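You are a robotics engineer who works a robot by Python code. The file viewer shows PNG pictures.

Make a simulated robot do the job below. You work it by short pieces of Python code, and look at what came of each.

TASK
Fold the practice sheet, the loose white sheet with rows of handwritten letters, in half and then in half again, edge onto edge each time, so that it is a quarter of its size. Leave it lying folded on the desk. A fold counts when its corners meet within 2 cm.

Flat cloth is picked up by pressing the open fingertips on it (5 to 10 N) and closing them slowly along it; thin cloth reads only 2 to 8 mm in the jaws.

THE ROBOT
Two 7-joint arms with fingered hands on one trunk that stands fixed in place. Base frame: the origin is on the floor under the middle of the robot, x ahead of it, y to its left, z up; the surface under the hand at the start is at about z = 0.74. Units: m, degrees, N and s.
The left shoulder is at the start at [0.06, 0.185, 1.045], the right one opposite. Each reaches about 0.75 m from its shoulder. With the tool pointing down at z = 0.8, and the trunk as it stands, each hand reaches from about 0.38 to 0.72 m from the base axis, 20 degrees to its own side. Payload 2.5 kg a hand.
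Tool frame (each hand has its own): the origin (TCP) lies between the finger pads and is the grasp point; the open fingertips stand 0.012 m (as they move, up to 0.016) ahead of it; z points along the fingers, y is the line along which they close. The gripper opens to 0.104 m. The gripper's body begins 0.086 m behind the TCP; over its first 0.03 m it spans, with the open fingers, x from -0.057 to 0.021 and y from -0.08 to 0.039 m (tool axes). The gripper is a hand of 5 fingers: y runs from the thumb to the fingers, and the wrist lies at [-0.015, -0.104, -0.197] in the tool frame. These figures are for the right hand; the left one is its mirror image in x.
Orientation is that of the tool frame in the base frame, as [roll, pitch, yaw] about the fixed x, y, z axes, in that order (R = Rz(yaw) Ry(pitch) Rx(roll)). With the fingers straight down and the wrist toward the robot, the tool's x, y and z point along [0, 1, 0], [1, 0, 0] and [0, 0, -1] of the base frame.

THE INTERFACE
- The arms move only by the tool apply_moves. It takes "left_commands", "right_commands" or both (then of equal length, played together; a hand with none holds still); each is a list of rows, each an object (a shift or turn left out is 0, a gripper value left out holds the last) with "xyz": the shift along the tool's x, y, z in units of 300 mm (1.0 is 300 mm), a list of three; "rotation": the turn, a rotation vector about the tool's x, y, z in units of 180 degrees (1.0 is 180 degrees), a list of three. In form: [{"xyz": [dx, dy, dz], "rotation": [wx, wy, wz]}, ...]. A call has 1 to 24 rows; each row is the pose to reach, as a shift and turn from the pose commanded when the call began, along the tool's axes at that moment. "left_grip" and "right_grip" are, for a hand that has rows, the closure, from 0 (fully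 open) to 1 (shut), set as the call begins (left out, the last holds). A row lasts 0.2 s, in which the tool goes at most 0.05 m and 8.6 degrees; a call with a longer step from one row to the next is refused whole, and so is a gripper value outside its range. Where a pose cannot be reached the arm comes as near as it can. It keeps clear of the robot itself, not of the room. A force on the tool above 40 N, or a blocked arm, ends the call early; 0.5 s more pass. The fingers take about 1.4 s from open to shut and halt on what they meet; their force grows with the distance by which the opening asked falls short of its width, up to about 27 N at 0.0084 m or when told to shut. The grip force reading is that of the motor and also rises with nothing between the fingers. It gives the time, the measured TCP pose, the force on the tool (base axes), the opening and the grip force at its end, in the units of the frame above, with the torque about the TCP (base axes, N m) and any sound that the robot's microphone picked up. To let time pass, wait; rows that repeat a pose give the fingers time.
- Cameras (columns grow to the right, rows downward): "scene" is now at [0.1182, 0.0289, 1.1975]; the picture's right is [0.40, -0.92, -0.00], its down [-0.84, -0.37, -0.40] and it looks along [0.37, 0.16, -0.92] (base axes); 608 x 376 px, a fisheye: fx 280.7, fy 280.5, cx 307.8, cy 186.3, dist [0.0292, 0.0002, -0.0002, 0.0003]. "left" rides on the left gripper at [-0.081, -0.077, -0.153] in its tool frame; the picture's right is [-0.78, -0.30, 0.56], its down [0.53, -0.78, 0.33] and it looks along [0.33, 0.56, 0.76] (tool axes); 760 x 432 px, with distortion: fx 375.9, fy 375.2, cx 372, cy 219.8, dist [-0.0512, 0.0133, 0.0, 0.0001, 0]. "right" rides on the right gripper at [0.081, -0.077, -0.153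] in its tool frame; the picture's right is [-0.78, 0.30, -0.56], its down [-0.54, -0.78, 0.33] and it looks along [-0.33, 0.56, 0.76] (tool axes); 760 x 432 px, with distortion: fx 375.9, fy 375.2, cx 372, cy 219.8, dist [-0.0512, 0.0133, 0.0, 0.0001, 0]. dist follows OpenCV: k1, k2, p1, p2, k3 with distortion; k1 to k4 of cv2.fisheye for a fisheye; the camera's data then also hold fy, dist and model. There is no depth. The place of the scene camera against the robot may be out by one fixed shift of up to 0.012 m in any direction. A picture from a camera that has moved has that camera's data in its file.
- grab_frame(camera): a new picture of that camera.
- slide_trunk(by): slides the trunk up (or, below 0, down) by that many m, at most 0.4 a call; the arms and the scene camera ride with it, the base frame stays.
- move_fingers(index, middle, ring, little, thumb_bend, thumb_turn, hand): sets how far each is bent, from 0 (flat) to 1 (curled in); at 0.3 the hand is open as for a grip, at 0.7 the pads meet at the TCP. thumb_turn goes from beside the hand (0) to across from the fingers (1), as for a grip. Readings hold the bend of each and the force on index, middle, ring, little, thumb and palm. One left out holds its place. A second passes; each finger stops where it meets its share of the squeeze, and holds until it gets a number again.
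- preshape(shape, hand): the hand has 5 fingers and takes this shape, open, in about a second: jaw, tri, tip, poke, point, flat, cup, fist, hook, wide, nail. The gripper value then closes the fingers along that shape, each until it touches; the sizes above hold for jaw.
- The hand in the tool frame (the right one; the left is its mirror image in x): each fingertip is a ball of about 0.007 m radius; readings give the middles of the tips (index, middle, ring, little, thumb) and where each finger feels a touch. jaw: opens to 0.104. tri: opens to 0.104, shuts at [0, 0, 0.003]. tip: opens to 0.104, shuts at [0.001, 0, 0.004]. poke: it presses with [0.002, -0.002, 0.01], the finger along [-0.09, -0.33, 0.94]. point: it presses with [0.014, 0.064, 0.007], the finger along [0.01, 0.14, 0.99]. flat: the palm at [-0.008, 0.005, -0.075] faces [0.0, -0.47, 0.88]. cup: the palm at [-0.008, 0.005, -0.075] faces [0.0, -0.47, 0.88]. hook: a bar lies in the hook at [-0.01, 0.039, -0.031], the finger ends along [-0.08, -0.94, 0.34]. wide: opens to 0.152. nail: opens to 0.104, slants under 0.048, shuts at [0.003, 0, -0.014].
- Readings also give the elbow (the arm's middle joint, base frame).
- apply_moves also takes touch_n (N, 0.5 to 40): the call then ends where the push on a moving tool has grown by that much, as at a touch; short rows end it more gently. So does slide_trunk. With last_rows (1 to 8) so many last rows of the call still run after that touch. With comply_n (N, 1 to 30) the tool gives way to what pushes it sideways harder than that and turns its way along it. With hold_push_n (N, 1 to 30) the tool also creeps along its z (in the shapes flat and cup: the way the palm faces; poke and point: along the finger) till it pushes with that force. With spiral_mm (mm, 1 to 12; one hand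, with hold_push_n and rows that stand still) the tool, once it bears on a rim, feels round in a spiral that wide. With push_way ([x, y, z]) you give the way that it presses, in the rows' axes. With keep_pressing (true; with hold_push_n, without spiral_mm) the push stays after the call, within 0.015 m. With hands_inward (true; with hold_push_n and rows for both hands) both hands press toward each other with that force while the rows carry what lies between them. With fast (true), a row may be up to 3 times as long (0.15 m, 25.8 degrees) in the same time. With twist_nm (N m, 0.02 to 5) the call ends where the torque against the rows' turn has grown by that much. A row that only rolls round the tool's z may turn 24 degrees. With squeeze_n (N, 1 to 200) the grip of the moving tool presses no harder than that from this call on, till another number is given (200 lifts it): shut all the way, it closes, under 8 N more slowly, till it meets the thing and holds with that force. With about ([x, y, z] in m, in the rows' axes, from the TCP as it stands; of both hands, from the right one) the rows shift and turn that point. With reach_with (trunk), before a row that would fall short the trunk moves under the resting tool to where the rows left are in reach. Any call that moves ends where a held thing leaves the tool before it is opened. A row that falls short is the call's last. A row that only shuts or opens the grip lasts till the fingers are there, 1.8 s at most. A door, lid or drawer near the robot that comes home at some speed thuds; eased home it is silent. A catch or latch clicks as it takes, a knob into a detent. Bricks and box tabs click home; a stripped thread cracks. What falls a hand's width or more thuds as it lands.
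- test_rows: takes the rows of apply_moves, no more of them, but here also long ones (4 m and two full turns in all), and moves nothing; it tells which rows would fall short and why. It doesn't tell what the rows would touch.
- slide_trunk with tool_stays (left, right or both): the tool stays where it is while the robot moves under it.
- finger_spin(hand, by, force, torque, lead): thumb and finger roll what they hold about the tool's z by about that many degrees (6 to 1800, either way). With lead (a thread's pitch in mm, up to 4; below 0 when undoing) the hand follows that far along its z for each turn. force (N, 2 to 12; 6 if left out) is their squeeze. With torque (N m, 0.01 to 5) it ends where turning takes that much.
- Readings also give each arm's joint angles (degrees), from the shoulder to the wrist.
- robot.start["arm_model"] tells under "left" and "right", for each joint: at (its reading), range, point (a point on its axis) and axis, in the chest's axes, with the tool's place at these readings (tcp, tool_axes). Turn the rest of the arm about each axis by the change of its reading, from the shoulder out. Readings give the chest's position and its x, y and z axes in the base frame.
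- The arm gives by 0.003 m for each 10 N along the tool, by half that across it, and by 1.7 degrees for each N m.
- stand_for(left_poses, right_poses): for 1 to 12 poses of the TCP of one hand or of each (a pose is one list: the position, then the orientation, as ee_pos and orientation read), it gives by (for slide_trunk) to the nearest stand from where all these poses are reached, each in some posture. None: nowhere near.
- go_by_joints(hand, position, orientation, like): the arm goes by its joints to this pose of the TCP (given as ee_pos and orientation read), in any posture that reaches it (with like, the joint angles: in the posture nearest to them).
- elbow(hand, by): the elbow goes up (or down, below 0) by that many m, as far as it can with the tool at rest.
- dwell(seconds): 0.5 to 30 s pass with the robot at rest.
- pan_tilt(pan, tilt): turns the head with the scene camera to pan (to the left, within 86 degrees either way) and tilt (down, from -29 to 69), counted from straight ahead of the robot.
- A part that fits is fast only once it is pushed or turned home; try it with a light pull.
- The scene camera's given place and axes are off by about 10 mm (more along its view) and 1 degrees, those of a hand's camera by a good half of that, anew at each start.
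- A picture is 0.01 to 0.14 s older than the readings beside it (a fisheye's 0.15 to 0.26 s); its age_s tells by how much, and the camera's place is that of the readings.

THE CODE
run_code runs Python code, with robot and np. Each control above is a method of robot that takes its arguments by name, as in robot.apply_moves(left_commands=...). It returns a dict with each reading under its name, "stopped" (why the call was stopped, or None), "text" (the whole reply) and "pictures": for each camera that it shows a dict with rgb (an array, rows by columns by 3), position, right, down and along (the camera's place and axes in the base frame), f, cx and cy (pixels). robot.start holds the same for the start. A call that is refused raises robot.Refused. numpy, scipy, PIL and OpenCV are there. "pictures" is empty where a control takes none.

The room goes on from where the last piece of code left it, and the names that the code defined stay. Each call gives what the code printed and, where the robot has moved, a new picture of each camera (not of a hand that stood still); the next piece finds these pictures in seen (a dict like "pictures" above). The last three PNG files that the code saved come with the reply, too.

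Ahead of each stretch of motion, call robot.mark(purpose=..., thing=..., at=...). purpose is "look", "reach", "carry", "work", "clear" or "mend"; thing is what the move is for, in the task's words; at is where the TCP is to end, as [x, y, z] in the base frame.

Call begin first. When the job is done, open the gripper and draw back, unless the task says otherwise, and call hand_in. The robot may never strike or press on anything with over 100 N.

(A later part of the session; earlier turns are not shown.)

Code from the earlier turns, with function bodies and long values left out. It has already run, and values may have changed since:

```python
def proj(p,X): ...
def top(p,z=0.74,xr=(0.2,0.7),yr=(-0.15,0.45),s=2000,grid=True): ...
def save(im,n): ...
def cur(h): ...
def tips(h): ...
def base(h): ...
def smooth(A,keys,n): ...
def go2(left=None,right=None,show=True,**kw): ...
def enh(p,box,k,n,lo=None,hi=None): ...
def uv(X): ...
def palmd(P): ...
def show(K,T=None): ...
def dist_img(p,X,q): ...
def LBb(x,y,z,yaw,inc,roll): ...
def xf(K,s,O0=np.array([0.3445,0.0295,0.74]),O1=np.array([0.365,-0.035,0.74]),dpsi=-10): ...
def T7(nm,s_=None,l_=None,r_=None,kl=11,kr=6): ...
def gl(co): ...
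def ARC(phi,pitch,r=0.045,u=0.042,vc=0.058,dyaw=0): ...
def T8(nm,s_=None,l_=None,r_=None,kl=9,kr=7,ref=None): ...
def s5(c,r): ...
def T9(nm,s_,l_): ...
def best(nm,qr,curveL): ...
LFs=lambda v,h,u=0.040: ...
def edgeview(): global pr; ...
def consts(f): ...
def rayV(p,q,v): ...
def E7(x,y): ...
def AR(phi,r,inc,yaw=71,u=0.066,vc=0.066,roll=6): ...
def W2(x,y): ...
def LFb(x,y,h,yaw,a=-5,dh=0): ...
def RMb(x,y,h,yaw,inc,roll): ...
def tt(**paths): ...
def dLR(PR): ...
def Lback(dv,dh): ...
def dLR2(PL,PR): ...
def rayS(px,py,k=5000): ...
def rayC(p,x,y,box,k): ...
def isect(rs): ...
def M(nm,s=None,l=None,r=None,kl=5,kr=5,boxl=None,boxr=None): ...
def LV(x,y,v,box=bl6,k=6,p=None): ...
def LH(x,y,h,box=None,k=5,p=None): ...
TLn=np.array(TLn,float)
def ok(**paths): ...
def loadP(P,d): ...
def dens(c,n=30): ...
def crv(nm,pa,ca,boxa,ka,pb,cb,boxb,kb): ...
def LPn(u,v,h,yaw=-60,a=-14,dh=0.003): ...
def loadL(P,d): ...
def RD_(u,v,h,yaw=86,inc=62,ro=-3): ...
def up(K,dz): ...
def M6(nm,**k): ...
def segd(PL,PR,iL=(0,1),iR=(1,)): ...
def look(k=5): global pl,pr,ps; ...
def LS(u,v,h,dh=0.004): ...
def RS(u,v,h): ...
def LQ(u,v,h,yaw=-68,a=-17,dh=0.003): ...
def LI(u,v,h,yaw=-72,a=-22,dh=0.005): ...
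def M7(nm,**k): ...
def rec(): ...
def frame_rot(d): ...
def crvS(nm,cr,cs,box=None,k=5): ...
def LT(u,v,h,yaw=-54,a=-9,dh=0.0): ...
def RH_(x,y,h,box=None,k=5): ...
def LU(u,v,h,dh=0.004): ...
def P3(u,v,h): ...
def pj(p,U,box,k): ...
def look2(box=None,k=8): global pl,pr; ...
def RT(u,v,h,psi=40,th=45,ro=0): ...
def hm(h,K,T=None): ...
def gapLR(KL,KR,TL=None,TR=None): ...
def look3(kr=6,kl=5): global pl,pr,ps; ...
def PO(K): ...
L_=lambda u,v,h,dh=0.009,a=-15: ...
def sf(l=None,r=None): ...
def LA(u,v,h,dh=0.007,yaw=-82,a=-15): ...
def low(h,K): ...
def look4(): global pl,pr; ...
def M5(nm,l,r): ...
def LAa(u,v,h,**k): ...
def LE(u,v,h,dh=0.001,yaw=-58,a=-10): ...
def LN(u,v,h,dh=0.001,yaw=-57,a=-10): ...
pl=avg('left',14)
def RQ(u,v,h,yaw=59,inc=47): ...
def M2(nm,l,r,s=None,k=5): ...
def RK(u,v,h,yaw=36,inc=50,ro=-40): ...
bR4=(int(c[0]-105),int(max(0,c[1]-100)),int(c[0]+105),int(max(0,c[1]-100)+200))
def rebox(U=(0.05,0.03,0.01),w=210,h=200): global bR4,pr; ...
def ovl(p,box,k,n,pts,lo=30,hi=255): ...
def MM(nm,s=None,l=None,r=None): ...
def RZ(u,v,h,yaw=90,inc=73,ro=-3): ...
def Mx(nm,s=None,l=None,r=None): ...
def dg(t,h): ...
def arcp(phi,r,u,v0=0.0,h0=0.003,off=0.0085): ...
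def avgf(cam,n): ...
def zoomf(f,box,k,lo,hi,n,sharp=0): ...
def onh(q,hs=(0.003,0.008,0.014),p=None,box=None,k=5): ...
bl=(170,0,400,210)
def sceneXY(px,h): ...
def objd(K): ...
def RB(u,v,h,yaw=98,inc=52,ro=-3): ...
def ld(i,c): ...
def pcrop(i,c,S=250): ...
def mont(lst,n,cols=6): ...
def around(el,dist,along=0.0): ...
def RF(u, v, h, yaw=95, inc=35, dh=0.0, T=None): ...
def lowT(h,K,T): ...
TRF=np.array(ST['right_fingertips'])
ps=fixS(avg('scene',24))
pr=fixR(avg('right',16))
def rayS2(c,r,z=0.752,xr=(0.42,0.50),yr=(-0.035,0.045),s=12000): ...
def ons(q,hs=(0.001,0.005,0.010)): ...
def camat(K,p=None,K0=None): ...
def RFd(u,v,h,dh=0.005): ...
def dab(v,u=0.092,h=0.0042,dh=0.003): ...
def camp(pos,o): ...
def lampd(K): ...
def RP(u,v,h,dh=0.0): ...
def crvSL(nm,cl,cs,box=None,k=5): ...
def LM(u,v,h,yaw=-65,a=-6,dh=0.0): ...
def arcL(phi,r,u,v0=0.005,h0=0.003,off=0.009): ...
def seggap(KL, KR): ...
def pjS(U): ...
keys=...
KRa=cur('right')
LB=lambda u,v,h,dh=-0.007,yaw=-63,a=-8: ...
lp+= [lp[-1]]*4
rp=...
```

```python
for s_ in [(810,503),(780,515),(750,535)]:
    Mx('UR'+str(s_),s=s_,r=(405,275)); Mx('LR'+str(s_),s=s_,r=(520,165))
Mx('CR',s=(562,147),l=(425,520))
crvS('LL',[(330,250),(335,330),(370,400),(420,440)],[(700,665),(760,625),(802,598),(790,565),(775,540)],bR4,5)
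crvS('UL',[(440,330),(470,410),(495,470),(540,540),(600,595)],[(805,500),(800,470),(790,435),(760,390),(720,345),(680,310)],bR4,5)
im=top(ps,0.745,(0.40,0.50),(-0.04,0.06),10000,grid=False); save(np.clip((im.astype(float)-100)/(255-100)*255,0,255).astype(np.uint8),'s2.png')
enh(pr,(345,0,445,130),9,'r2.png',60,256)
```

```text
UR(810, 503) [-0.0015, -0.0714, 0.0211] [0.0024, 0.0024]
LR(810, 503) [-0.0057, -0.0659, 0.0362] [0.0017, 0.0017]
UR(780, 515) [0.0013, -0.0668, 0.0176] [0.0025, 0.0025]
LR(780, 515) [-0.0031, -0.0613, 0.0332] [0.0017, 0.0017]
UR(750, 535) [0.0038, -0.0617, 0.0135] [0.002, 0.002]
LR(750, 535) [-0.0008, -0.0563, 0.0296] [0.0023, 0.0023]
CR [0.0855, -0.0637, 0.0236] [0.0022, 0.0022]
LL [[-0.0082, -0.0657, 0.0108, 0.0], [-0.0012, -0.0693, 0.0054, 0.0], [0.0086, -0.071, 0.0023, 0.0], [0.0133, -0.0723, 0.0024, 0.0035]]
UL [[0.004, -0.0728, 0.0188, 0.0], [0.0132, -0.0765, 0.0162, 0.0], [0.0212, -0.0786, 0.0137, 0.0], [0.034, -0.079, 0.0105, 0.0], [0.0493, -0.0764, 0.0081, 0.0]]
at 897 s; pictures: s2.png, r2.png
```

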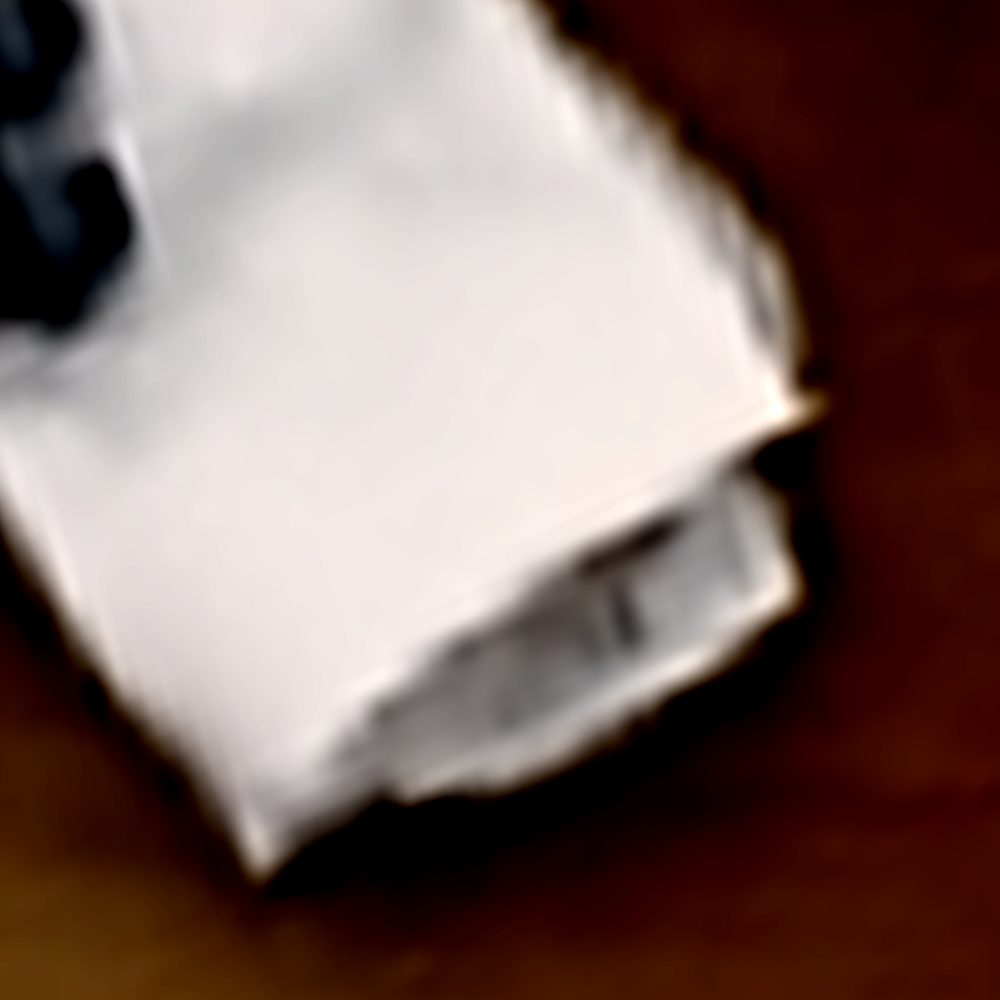

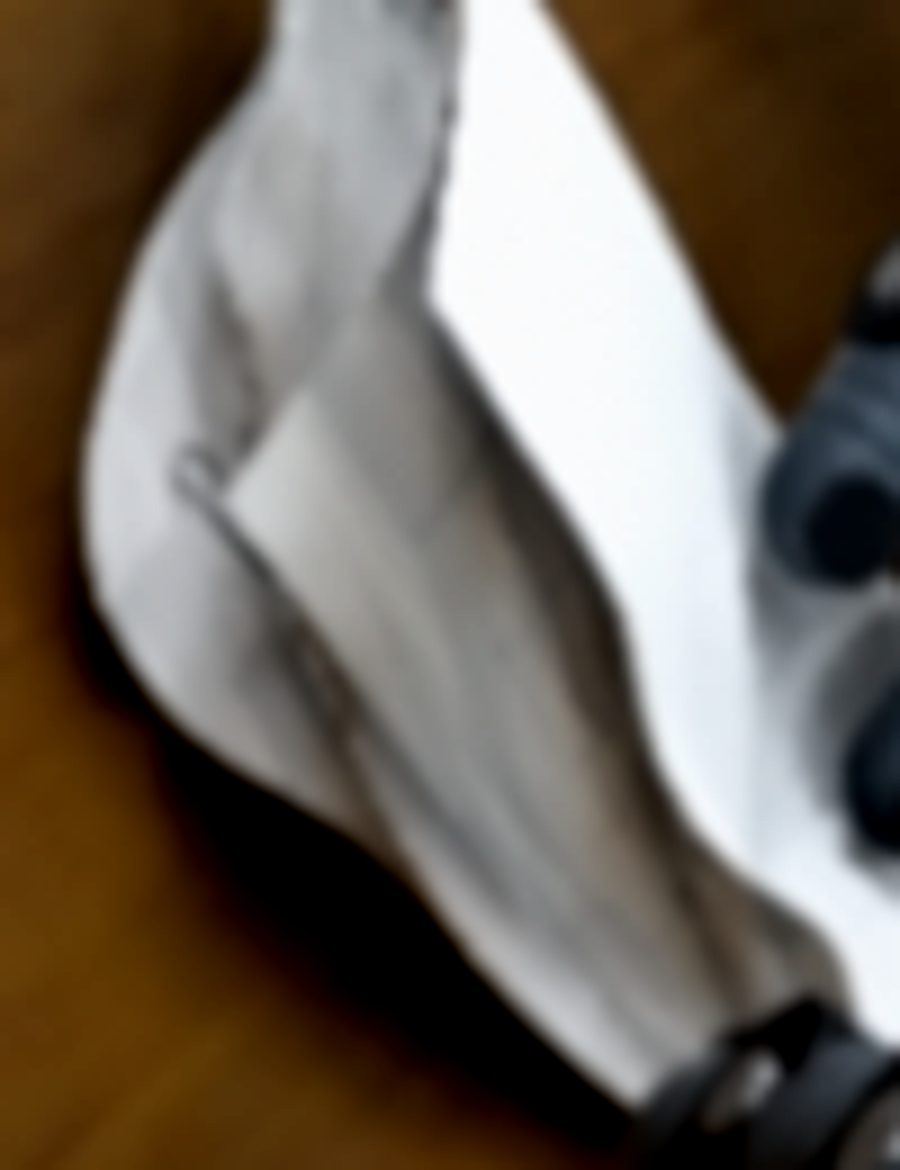

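```python
rp=smooth(base('right'),[RP(0.052,-0.085,0.048),RP(0.044,-0.056,0.048),RP(0.043,-0.047,0.032),RP(0.045,-0.050,0.015)],12)+[RP(0.046,-0.051,0.010),RP(0.046,-0.051,0.0075),RP(0.046,-0.051,0.0058),RP(0.046,-0.051,0.0058)]
KLa=cur('left')
print(min(gapLR(KLa,K,TLn,TRF)[0] for K in rp),min(lowT('right',K,TRF) for K in rp)); show(rp[-1],TRF)
ok(right=rp)
robot.mark(purpose='work',thing='practice sheet: hold the corners together',at=list(rp[-1][0]))
go2(right=rp)
rebox((0.03,-0.04,0.01),w=230,h=210)
look3(kr=5)
```

```text
0.0171 0.04
[[0.0211, -0.0549, 0.0058], [0.046, -0.051, 0.0058], [0.0628, -0.0651, 0.0152], [0.0734, -0.0884, 0.0349], [-0.1198, -0.16, 0.0522]]
stopped: None t 900.5 chest [0.0043, 0.0009, 1.0544]
right [0.4952, -0.085, 0.7308] [-177.2, 14.1, -165.1] F [0.0, -0.3, 2.3] w 0.1664 g 0.1 ff [0.0, 0.0, 0.0, 0.0, 0.0, 0.0] q [59.0, 33.8, -64.3, 75.3, -86.8, 67.0, 100.3]
(326, 15, 556, 225)
R [[0.0439, -0.0499, 0.0072]] L [[0.06, -0.0194, 0.0158], [0.0841, -0.0259, 0.0081]]
at 901 s; pictures: scene, right, r.png, s.png, l.png
```

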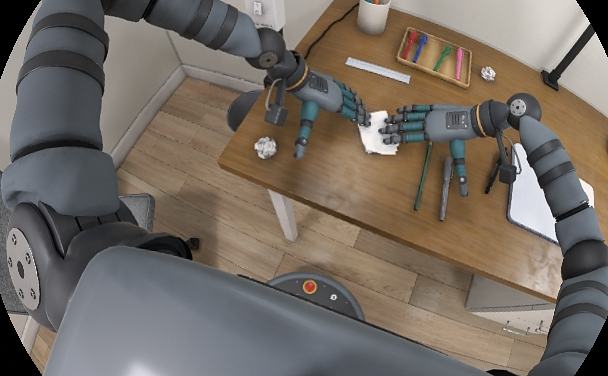

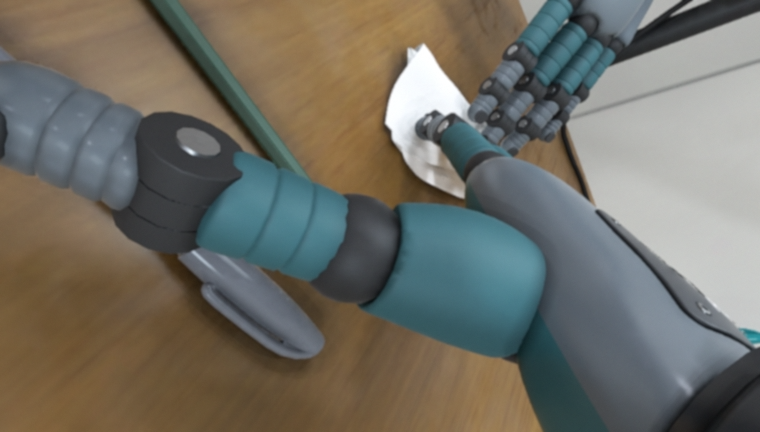

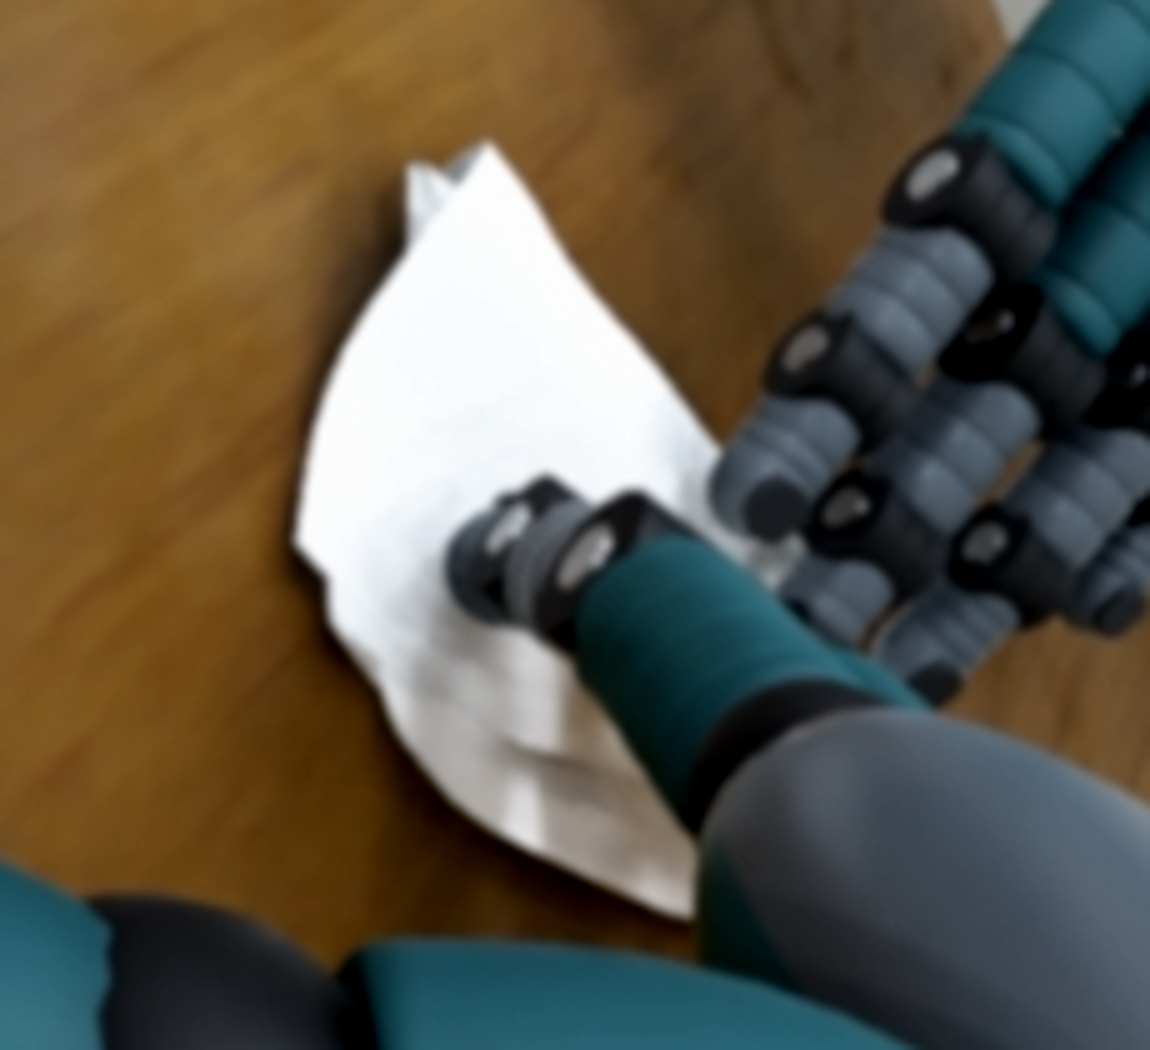

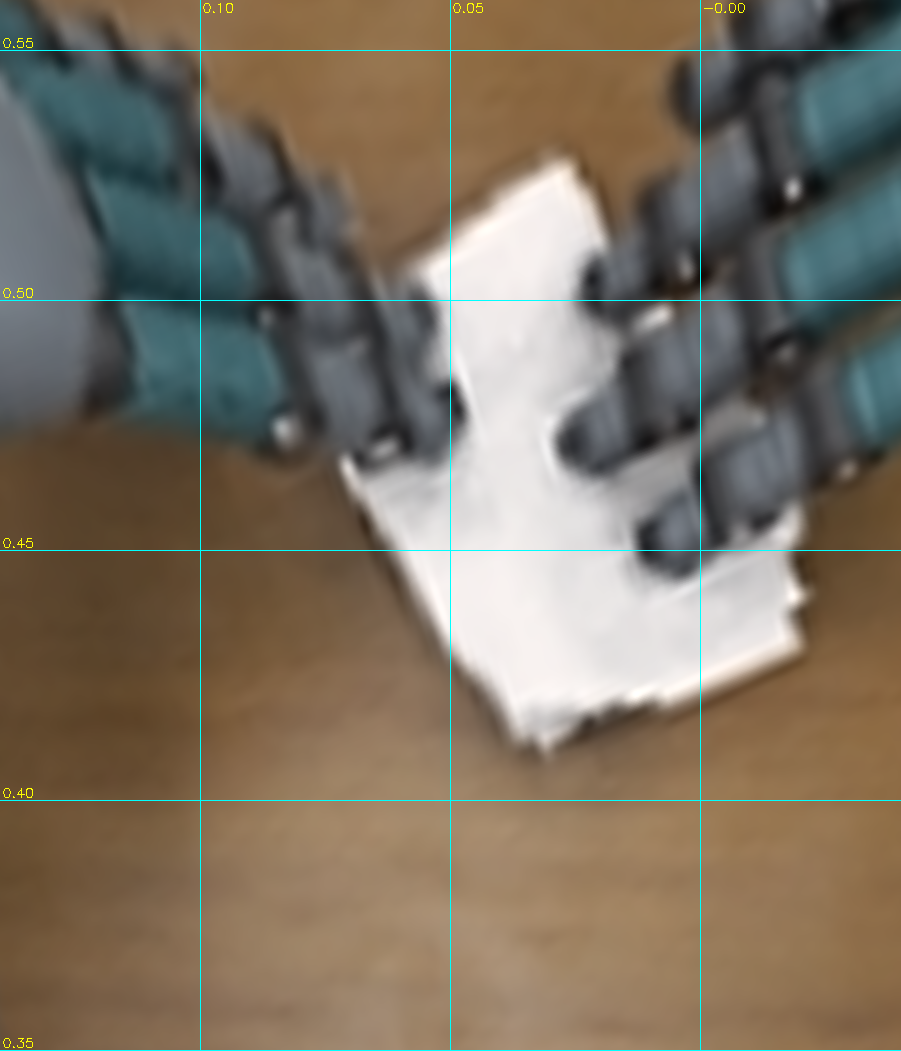

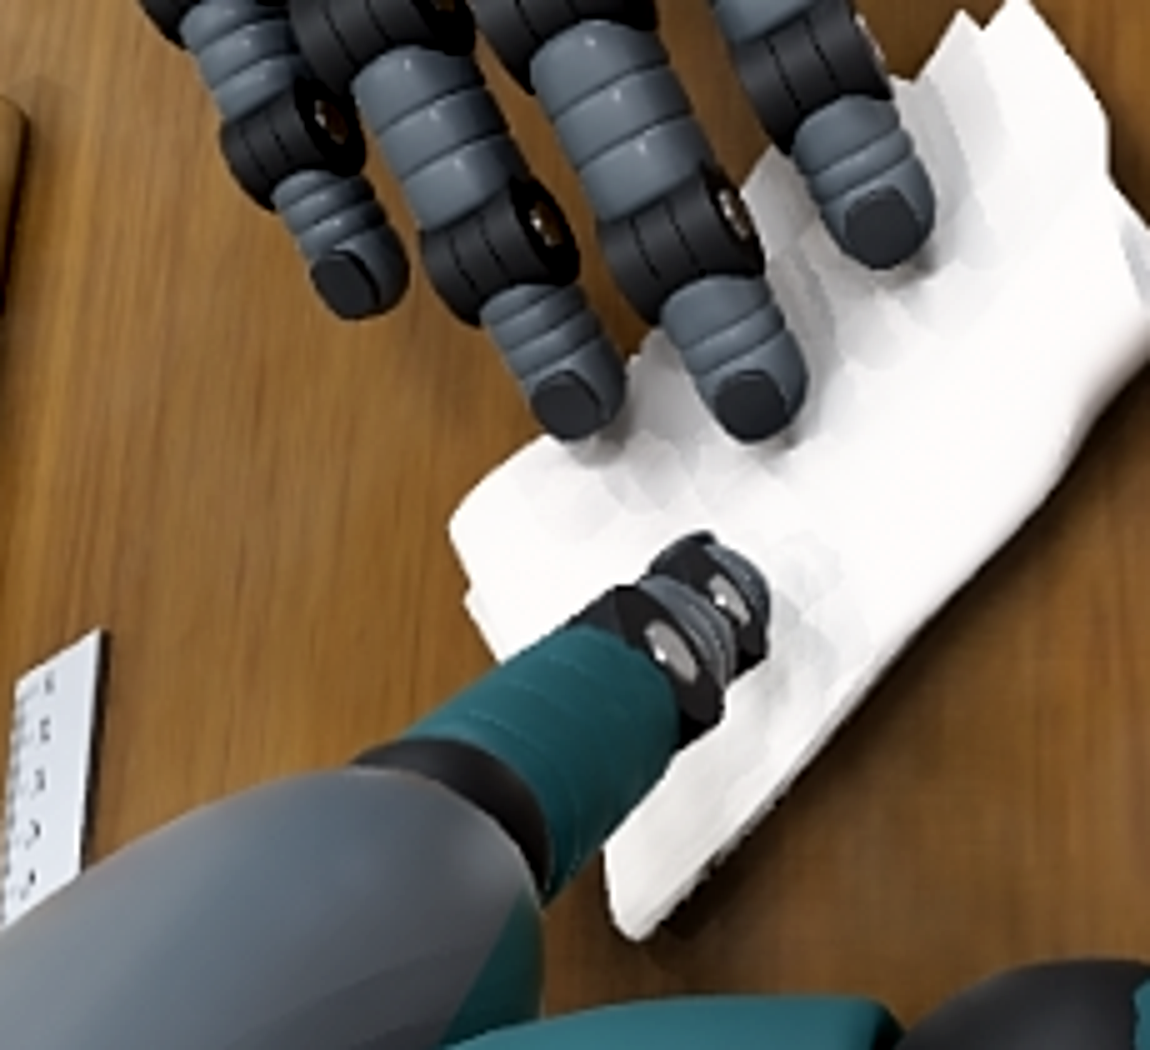

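```python
Mx('LR',s=(805,648),r=(293,543),l=(1020,-5))
Mx('UR',s=(812,597),l=(962,10),r=(328,615))
Mx('UL',s=(803,520),l=(893,75))
Mx('CR',s=(567,160),l=(448,525))
for q in [(805,648),(812,597),(803,520),(567,160),(548,757),(520,740),(460,668),(400,560),(345,470)]: print(q,ons(q,(0.002,0.005,0.008,0.012)))
for q in [(640,940),(720,850),(820,735),(930,615),(1040,500),(1090,420),(1150,360),(448,525),(465,598)]: print(q,onh(q,(0.002,0.005,0.008,0.012),pl,bl))
enh(pl,(330,0,430,110),9,'l2.png',120,256)
enh(pr,(370,30,470,200),7,'r2.png',80,256)
```

```text
LR [-0.0101, -0.0669, 0.0034] [0.0029, 0.0026, 0.0003]
UR [-0.0035, -0.0724, 0.0044] [0.002, 0.0023, 0.0004]
UL [0.0093, -0.0772, 0.0044] [0.0004, 0.0004]
CR [0.0856, -0.0649, 0.0198] [0.0021, 0.0021]
(805, 648) [[-12, -66, 2], [-14, -64, 5], [-16, -63, 8], [-18, -61, 12]]
(812, 597) [[-4, -72, 2], [-6, -71, 5], [-7, -69, 8], [-10, -68, 12]]
(803, 520) [[10, -78, 2], [8, -77, 5], [7, -75, 8], [4, -74, 12]]
(567, 160) [[97, -72, 2], [94, -71, 5], [92, -70, 8], [89, -68, 12]]
(548, 757) [[-6, -10, 2], [-8, -9, 5], [-9, -8, 8], [-12, -7, 12]]
(520, 740) [[0, -7, 2], [-2, -6, 5], [-4, -5, 8], [-6, -4, 12]]
(460, 668) [[18, -3, 2], [16, -2, 5], [15, -2, 8], [12, 0, 12]]
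(400, 560) [[43, -3, 2], [41, -3, 5], [39, -2, 8], [36, 0, 12]]
(345, 470) [[64, -3, 2], [62, -2, 5], [60, -1, 8], [57, 0, 12]]
(640, 940) [[98, -6, 2], [95, -3, 5], [93, 0, 8], [90, 4, 12]]
(720, 850) [[81, -7, 2], [79, -4, 5], [77, -1, 8], [75, 3, 12]]
(820, 735) [[62, -9, 2], [60, -6, 5], [59, -3, 8], [56, 1, 12]]
(930, 615) [[42, -9, 2], [41, -6, 5], [40, -3, 8], [38, 1, 12]]
(1040, 500) [[24, -10, 2], [23, -7, 5], [22, -4, 8], [21, 0, 12]]
(1090, 420) [[14, -13, 2], [14, -10, 5], [13, -7, 8], [12, -2, 12]]
(1150, 360) [[5, -13, 2], [5, -9, 5], [4, -6, 8], [4, -2, 12]]
(448, 525) [[103, -95, 2], [100, -90, 5], [98, -85, 8], [95, -79, 12]]
(465, 598) [[104, -80, 2], [102, -76, 5], [100, -71, 8], [96, -65, 12]]
at 901 s; pictures: l2.png, r2.png
```

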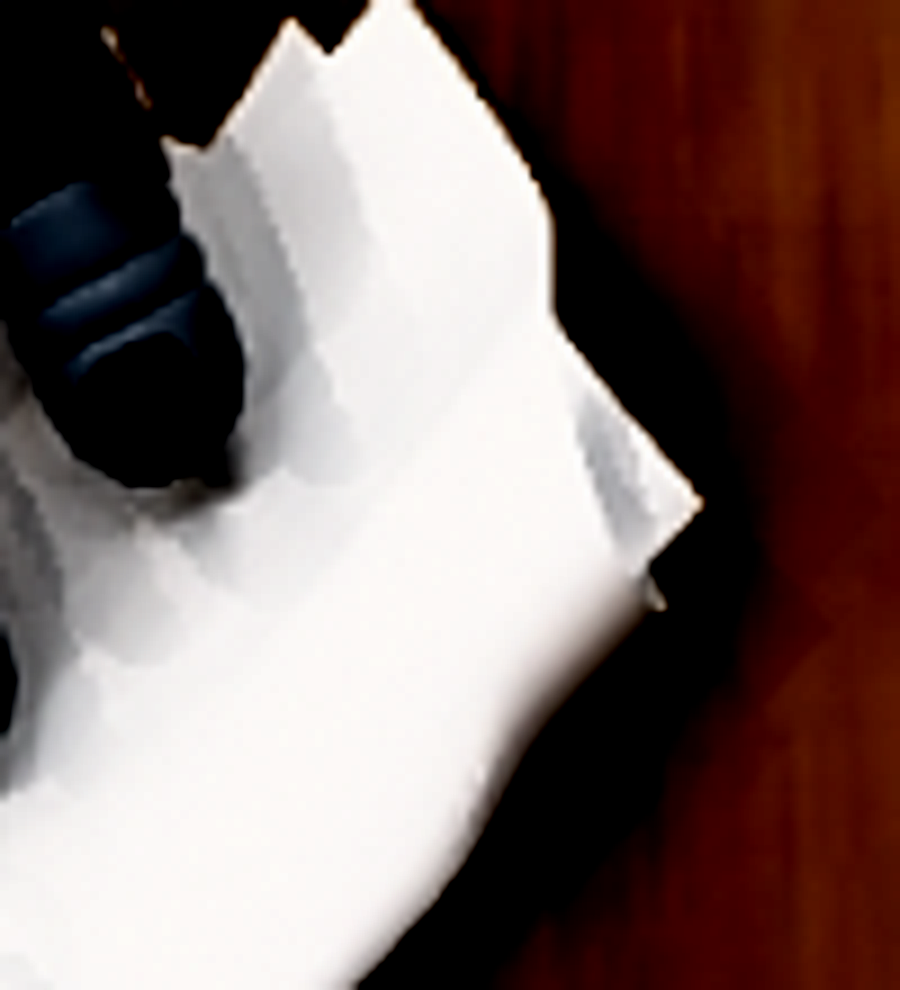

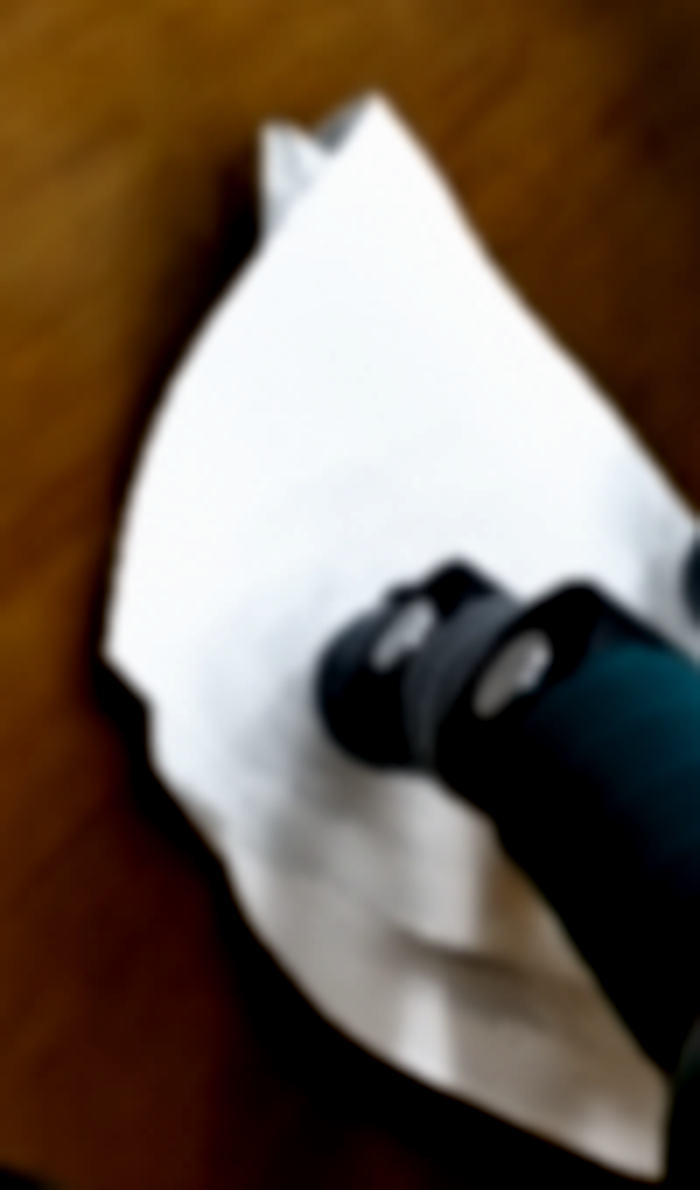

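```python
Mx('P1',s=(548,757),l=(1189,278),r=(412,165))
Mx('P3',l=(1161,317),r=(490,142)); Mx('P3',l=(1167,336),r=(490,142)); Mx('P3',s=(520,738),r=(490,142))
crv('top near edge',pr,[(490,142),(455,185),(412,245),(365,310),(330,380),(305,470),(293,543)],bR4,5,pl,[(1167,336),(1161,317),(1135,275),(1108,178),(1105,118),(1065,55),(1020,-5)],bl,5)
crv('spine',pr,[(490,142),(530,195),(580,270),(650,360),(720,445)],bR4,5,pl,[(1167,336),(1150,360),(1090,420),(1040,500),(930,615),(820,735)],bl,5)
f,p=avgf('left',16); zoomf(f,(375,10,420,90),12,60,255,'l2.png')
f,p=avgf('right',16); zoomf(f,(395,35,445,85),16,60,255,'r2.png',sharp=0.7)
f,p=avgf('scene',24); q=proj(ps,np.array([P3(-0.003,-0.012,0.005)]))[0]; zoomf(f,(int(q[0])-14,int(q[1])-14,int(q[0])+14,int(q[1])+10),32,60,255,'s2.png')
```

```text
P1 [-0.0054, -0.0099, 0.0068] [0.0031, 0.0021, 0.001]
P3 [0.0007, -0.0046, 0.0133] [0.0007, 0.0007]
P3 [0.0016, -0.0032, 0.0124] [0.0008, 0.0008]
P3 [-0.0021, -0.0051, 0.0124] [0.0034, 0.0034]
top near edge [[-0.0005, -0.0078, 0.0153, 0.0], [0.0003, -0.0104, 0.0099, 0.0], [0.0013, -0.0153, 0.0034, 0.0], [0.0031, -0.0198, -0.0044, 0.0001], [0.0028, -0.0291, -0.0083, 0.0], [-0.0071, -0.054, 0.0006, 0.0], [-0.0077, -0.0646, 0.0013, 0.0]]
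spine [[0.0031, -0.0023, 0.0121, 0.0], [0.012, -0.0027, 0.0117, 0.0], [0.026, -0.0019, 0.0096, 0.0001], [0.0442, -0.0023, 0.0089, 0.0], [0.0603, -0.0039, 0.0084, 0.0019]]
at 901 s; pictures: l2.png, r2.png, s2.png
```

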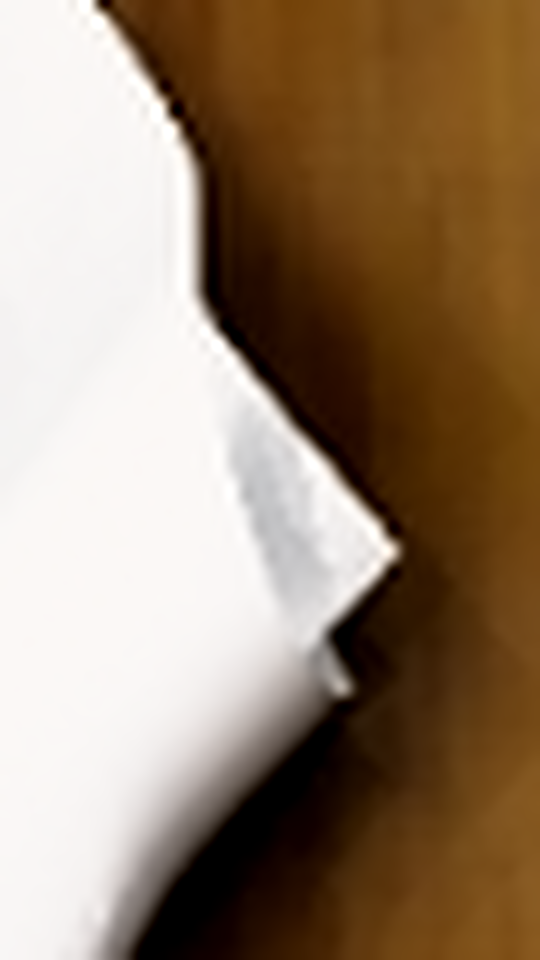

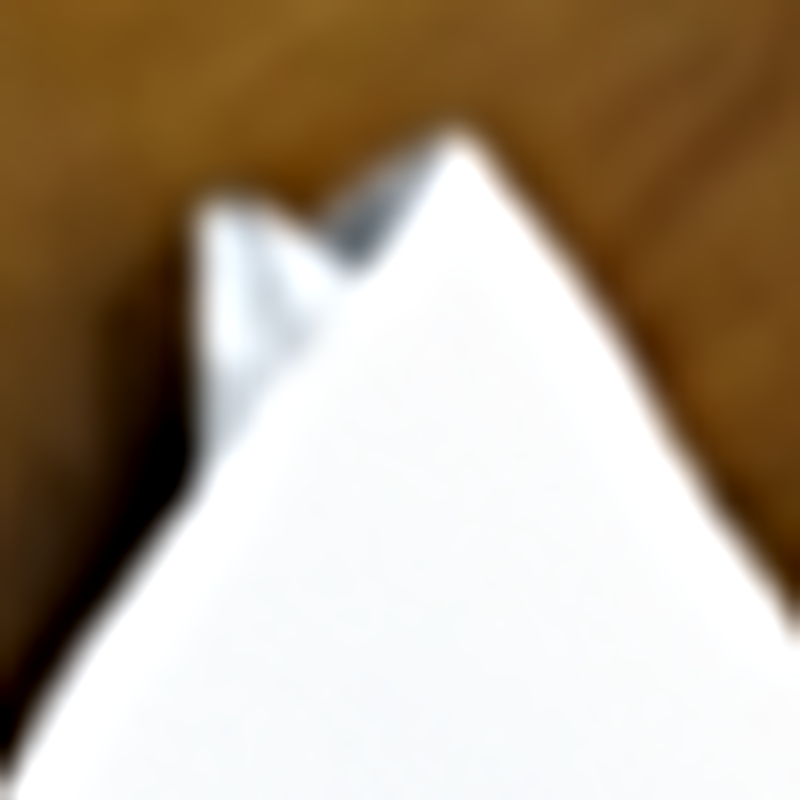

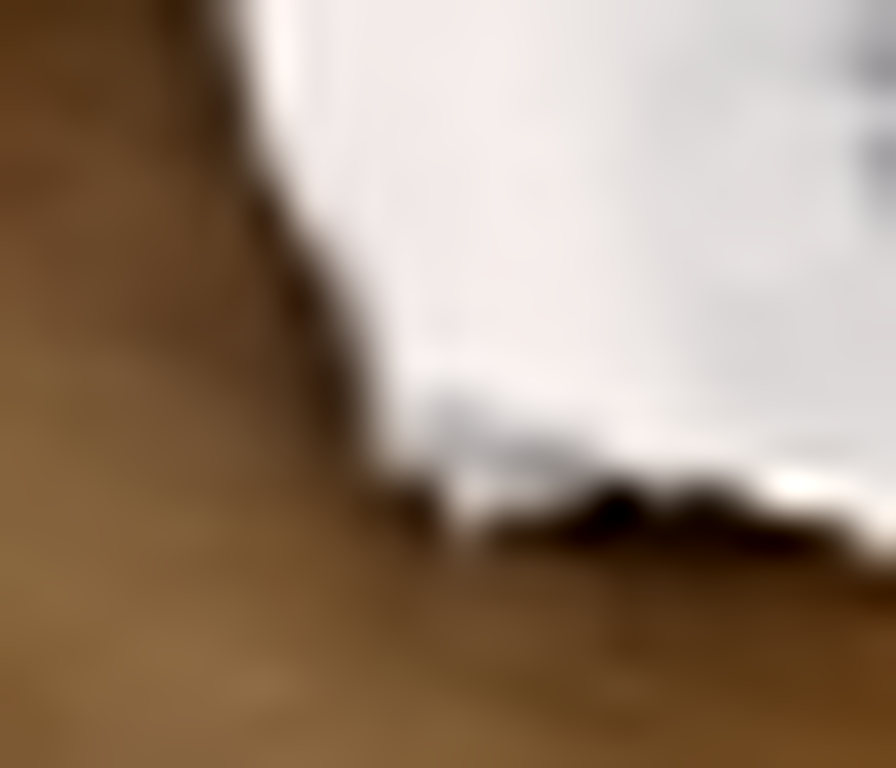

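```python
def dabL(u,v,h=0.0045,top=0.019): return [LB(u,v+0.001,top),LB(u,v+0.0005,0.011),LB(u,v,0.007),LB(u,v,h),LB(u,v,h)]
lp=[LB(0.084,-0.0235,0.011),LB(0.078,-0.018,0.019),LB(0.069,-0.008,0.021)]+dabL(0.064,-0.0045)+[LB(0.065,-0.004,0.012)]+dabL(0.076,-0.003,top=0.017)+[LB(0.077,-0.003,0.012)]+dabL(0.087,-0.0025,top=0.017)
KRa=cur('right')
print(len(lp),min(gapLR(K,KRa,TLn,TRF)[0] for K in lp),np.min([palmd(K) for K in lp],0)); show(lp[-1],TLn)
ok(left=lp)
robot.mark(purpose='work',thing='practice sheet: crease the second fold',at=list(lp[-1][0]))
go2(left=lp)
print(uv(tips('left')).round(4).tolist())
look3(kr=5)
```

```text
20 0.0205 [0.072 0.051]
[[0.0631, 0.0045, 0.0115], [0.087, -0.0025, 0.0045], [0.1085, 0.0021, 0.0138], [0.1289, 0.0214, 0.0324], [-0.035, 0.1429, 0.0785]]
stopped: None t 904.7 chest [0.0028, 0.0007, 1.053]
left [0.4313, 0.1707, 0.741] [-173.2, -6.3, 27.1] F [-0.2, 1.2, 3.9] w 0.1681 g 0.1 ff [0.1, 0.0, 0.0, 0.0, 0.0, 0.0] q [-65.3, 134.3, 31.8, 107.2, 102.1, -16.8, -19.1]
[[0.063, 0.0009, 0.0163], [0.0872, -0.0056, 0.0087], [0.1083, 0.0005, 0.0169], [0.1294, 0.0199, 0.0347], [-0.0328, 0.1438, 0.0776]]
R [[0.044, -0.05, 0.007]] L [[0.063, 0.0009, 0.0163], [0.0872, -0.0056, 0.0087]]
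at 905 s; pictures: scene, left, r.png, s.png, l.png
```

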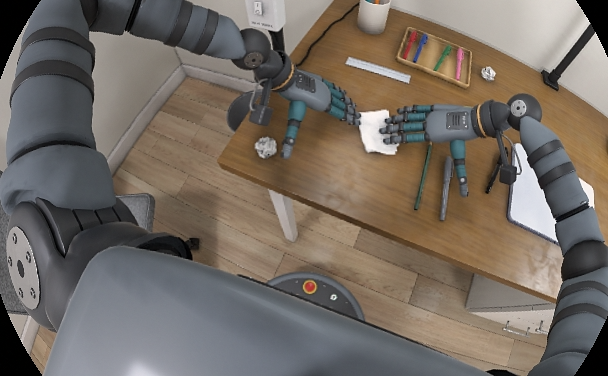

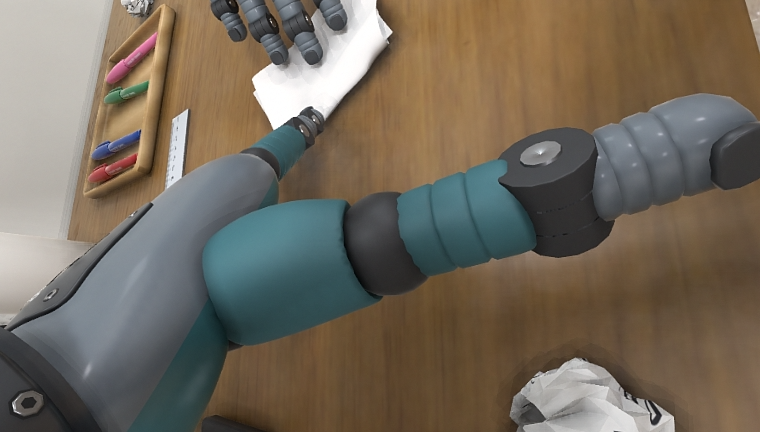

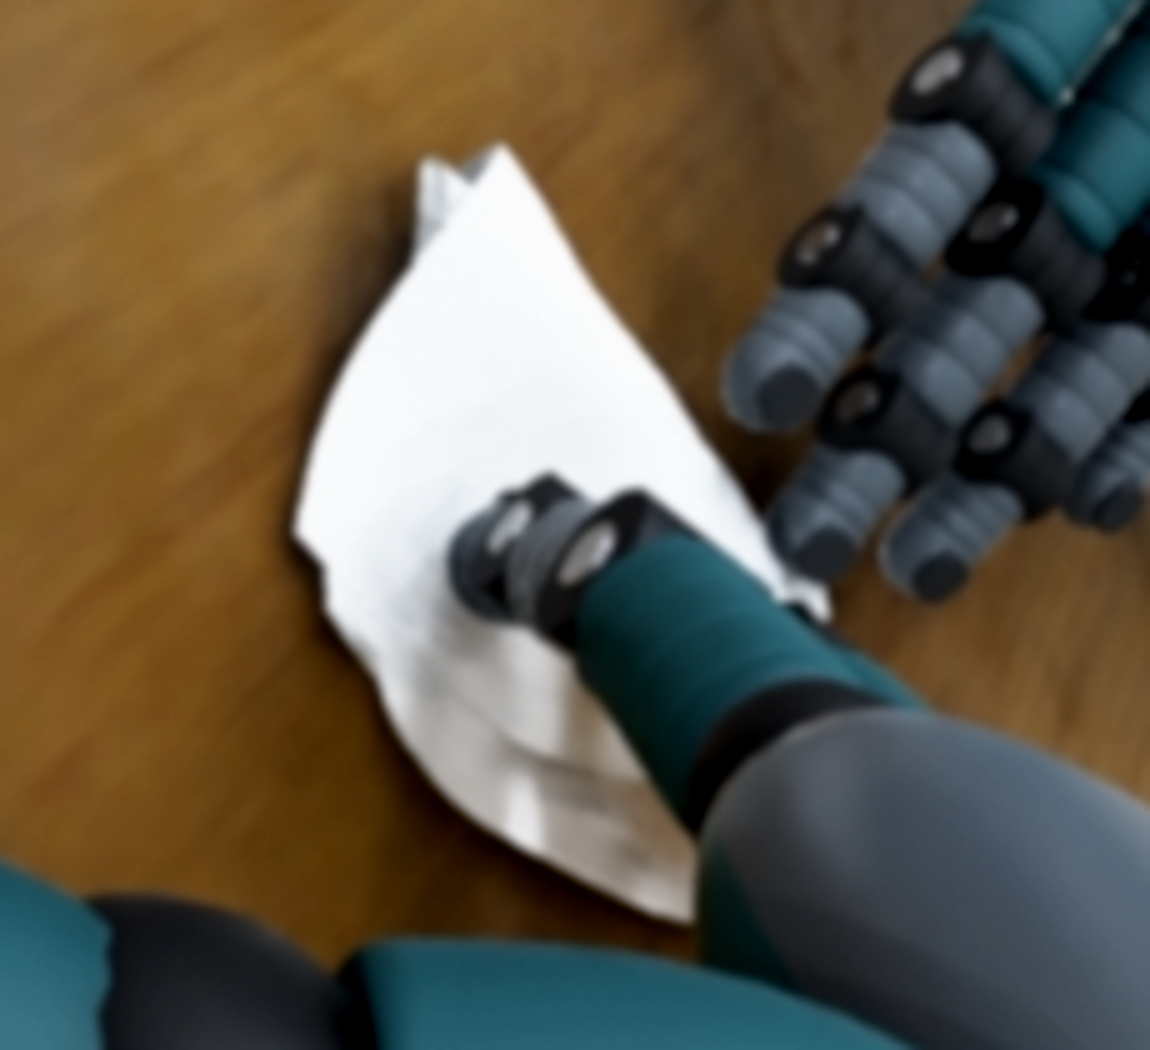

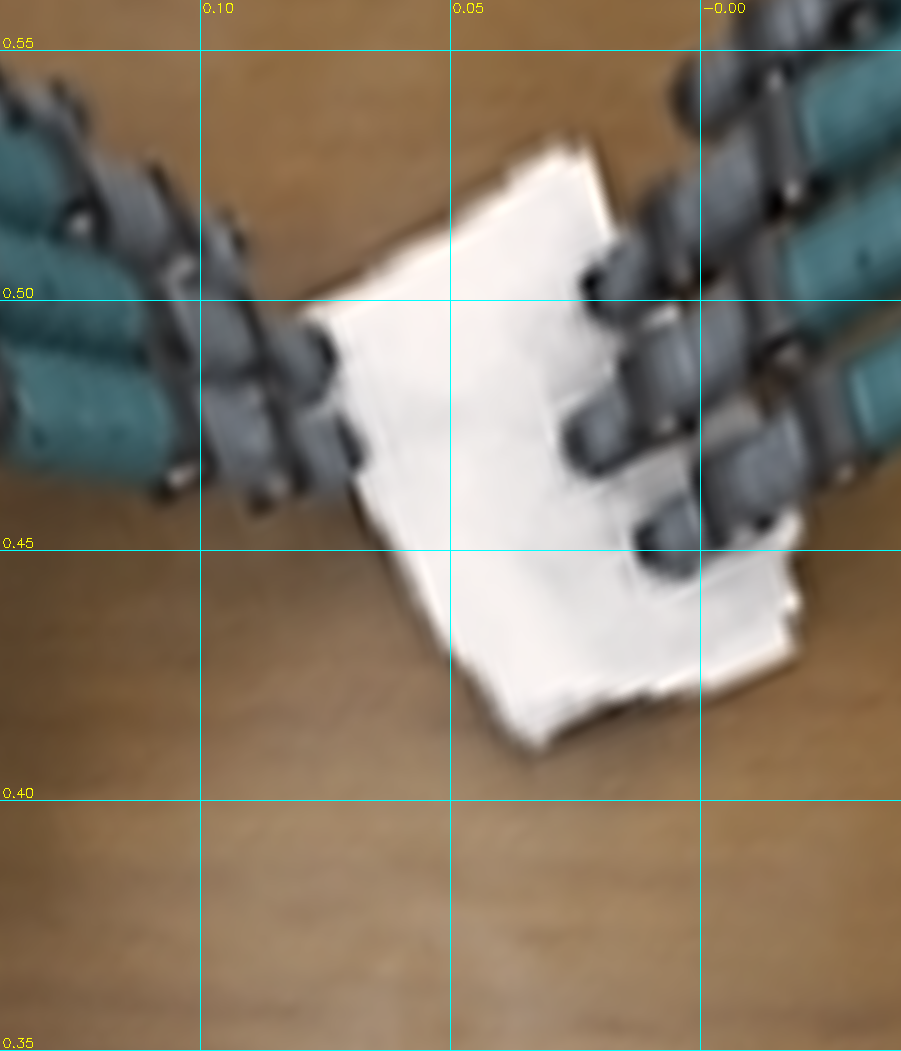

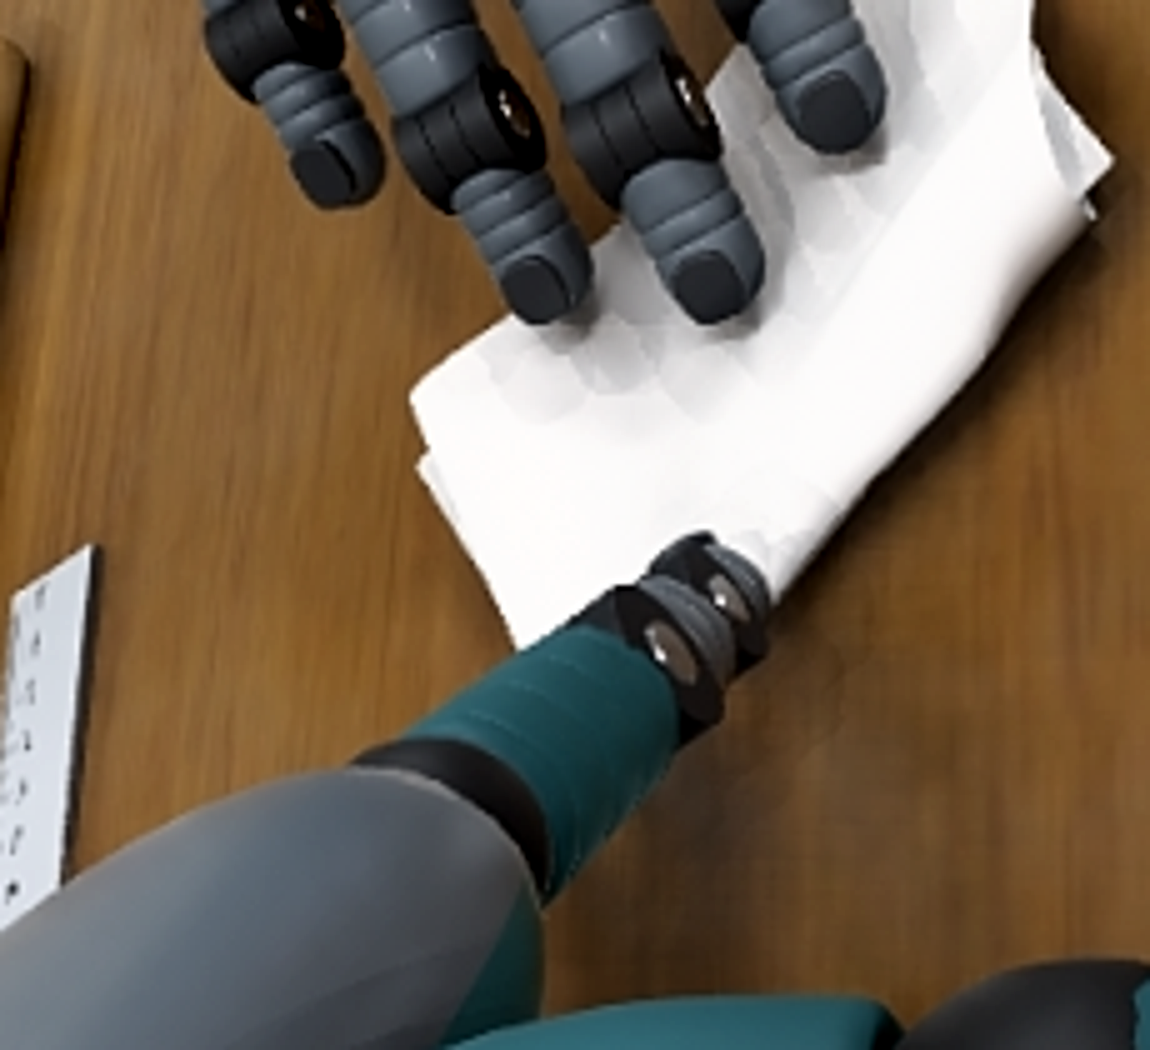

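```python
def RN(u,v,h,dh=0.003,inc=45): return RF(u,v,h,93,inc,dh)
rp=smooth(base('right'),[RP(0.045,-0.050,0.018),RN(0.035,-0.036,0.040,0.001,42),RN(0.018,-0.008,0.038),RN(0.013,0.001,0.026)],11)
KLa=cur('left')
print(min(gapLR(KLa,K,TLn,TRF)[0] for K in rp),min(lowT('right',K,TRF) for K in rp)); show(rp[-1],TRF)
Kend=RN(0.013,-0.009,0.005); print(lowT('right',Kend,TRF),gapLR(KLa,Kend,TLn,TRF),tt(right=[Kend])[:40]); show(Kend,TRF)
ok(right=rp)
robot.mark(purpose='reach',thing='near end of the second fold',at=list(rp[-1][0]))
go2(right=rp)
rebox((0.0,-0.03,0.01),w=230,h=210)
look3(kr=5)
```

```text
0.0244 0.047
[[-0.012, -0.0009, 0.029], [0.013, 0.001, 0.026], [0.0297, -0.014, 0.034], [0.0407, -0.0374, 0.0535], [-0.154, -0.0926, 0.0957]]
0.048 (np.float64(0.0251), [0.064, 0.003, 0.015], [0.03, -0.024, 0.013]) every row is in reach
[[-0.012, -0.0109, 0.008], [0.013, -0.009, 0.005], [0.0297, -0.024, 0.013], [0.0407, -0.0474, 0.0325], [-0.154, -0.1026, 0.0747]]
stopped: None t 907.3 chest [0.0031, 0.0007, 1.053]
right [0.4336, -0.058, 0.7583] [-172.7, 8.2, -168.5] F [0.2, 0.6, 0.1] w 0.1663 g 0.1 ff [0.0, 0.0, 0.0, 0.0, 0.0, 0.1] q [61.7, 36.8, -68.5, 95.5, -94.4, 70.0, 127.4]
(295, 87, 525, 297)
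R [[0.0125, 0.0016, 0.0256]] L [[0.0632, 0.001, 0.0158], [0.0863, -0.0053, 0.0073]]
at 907 s; pictures: scene, right, r.png, s.png, l.png
```

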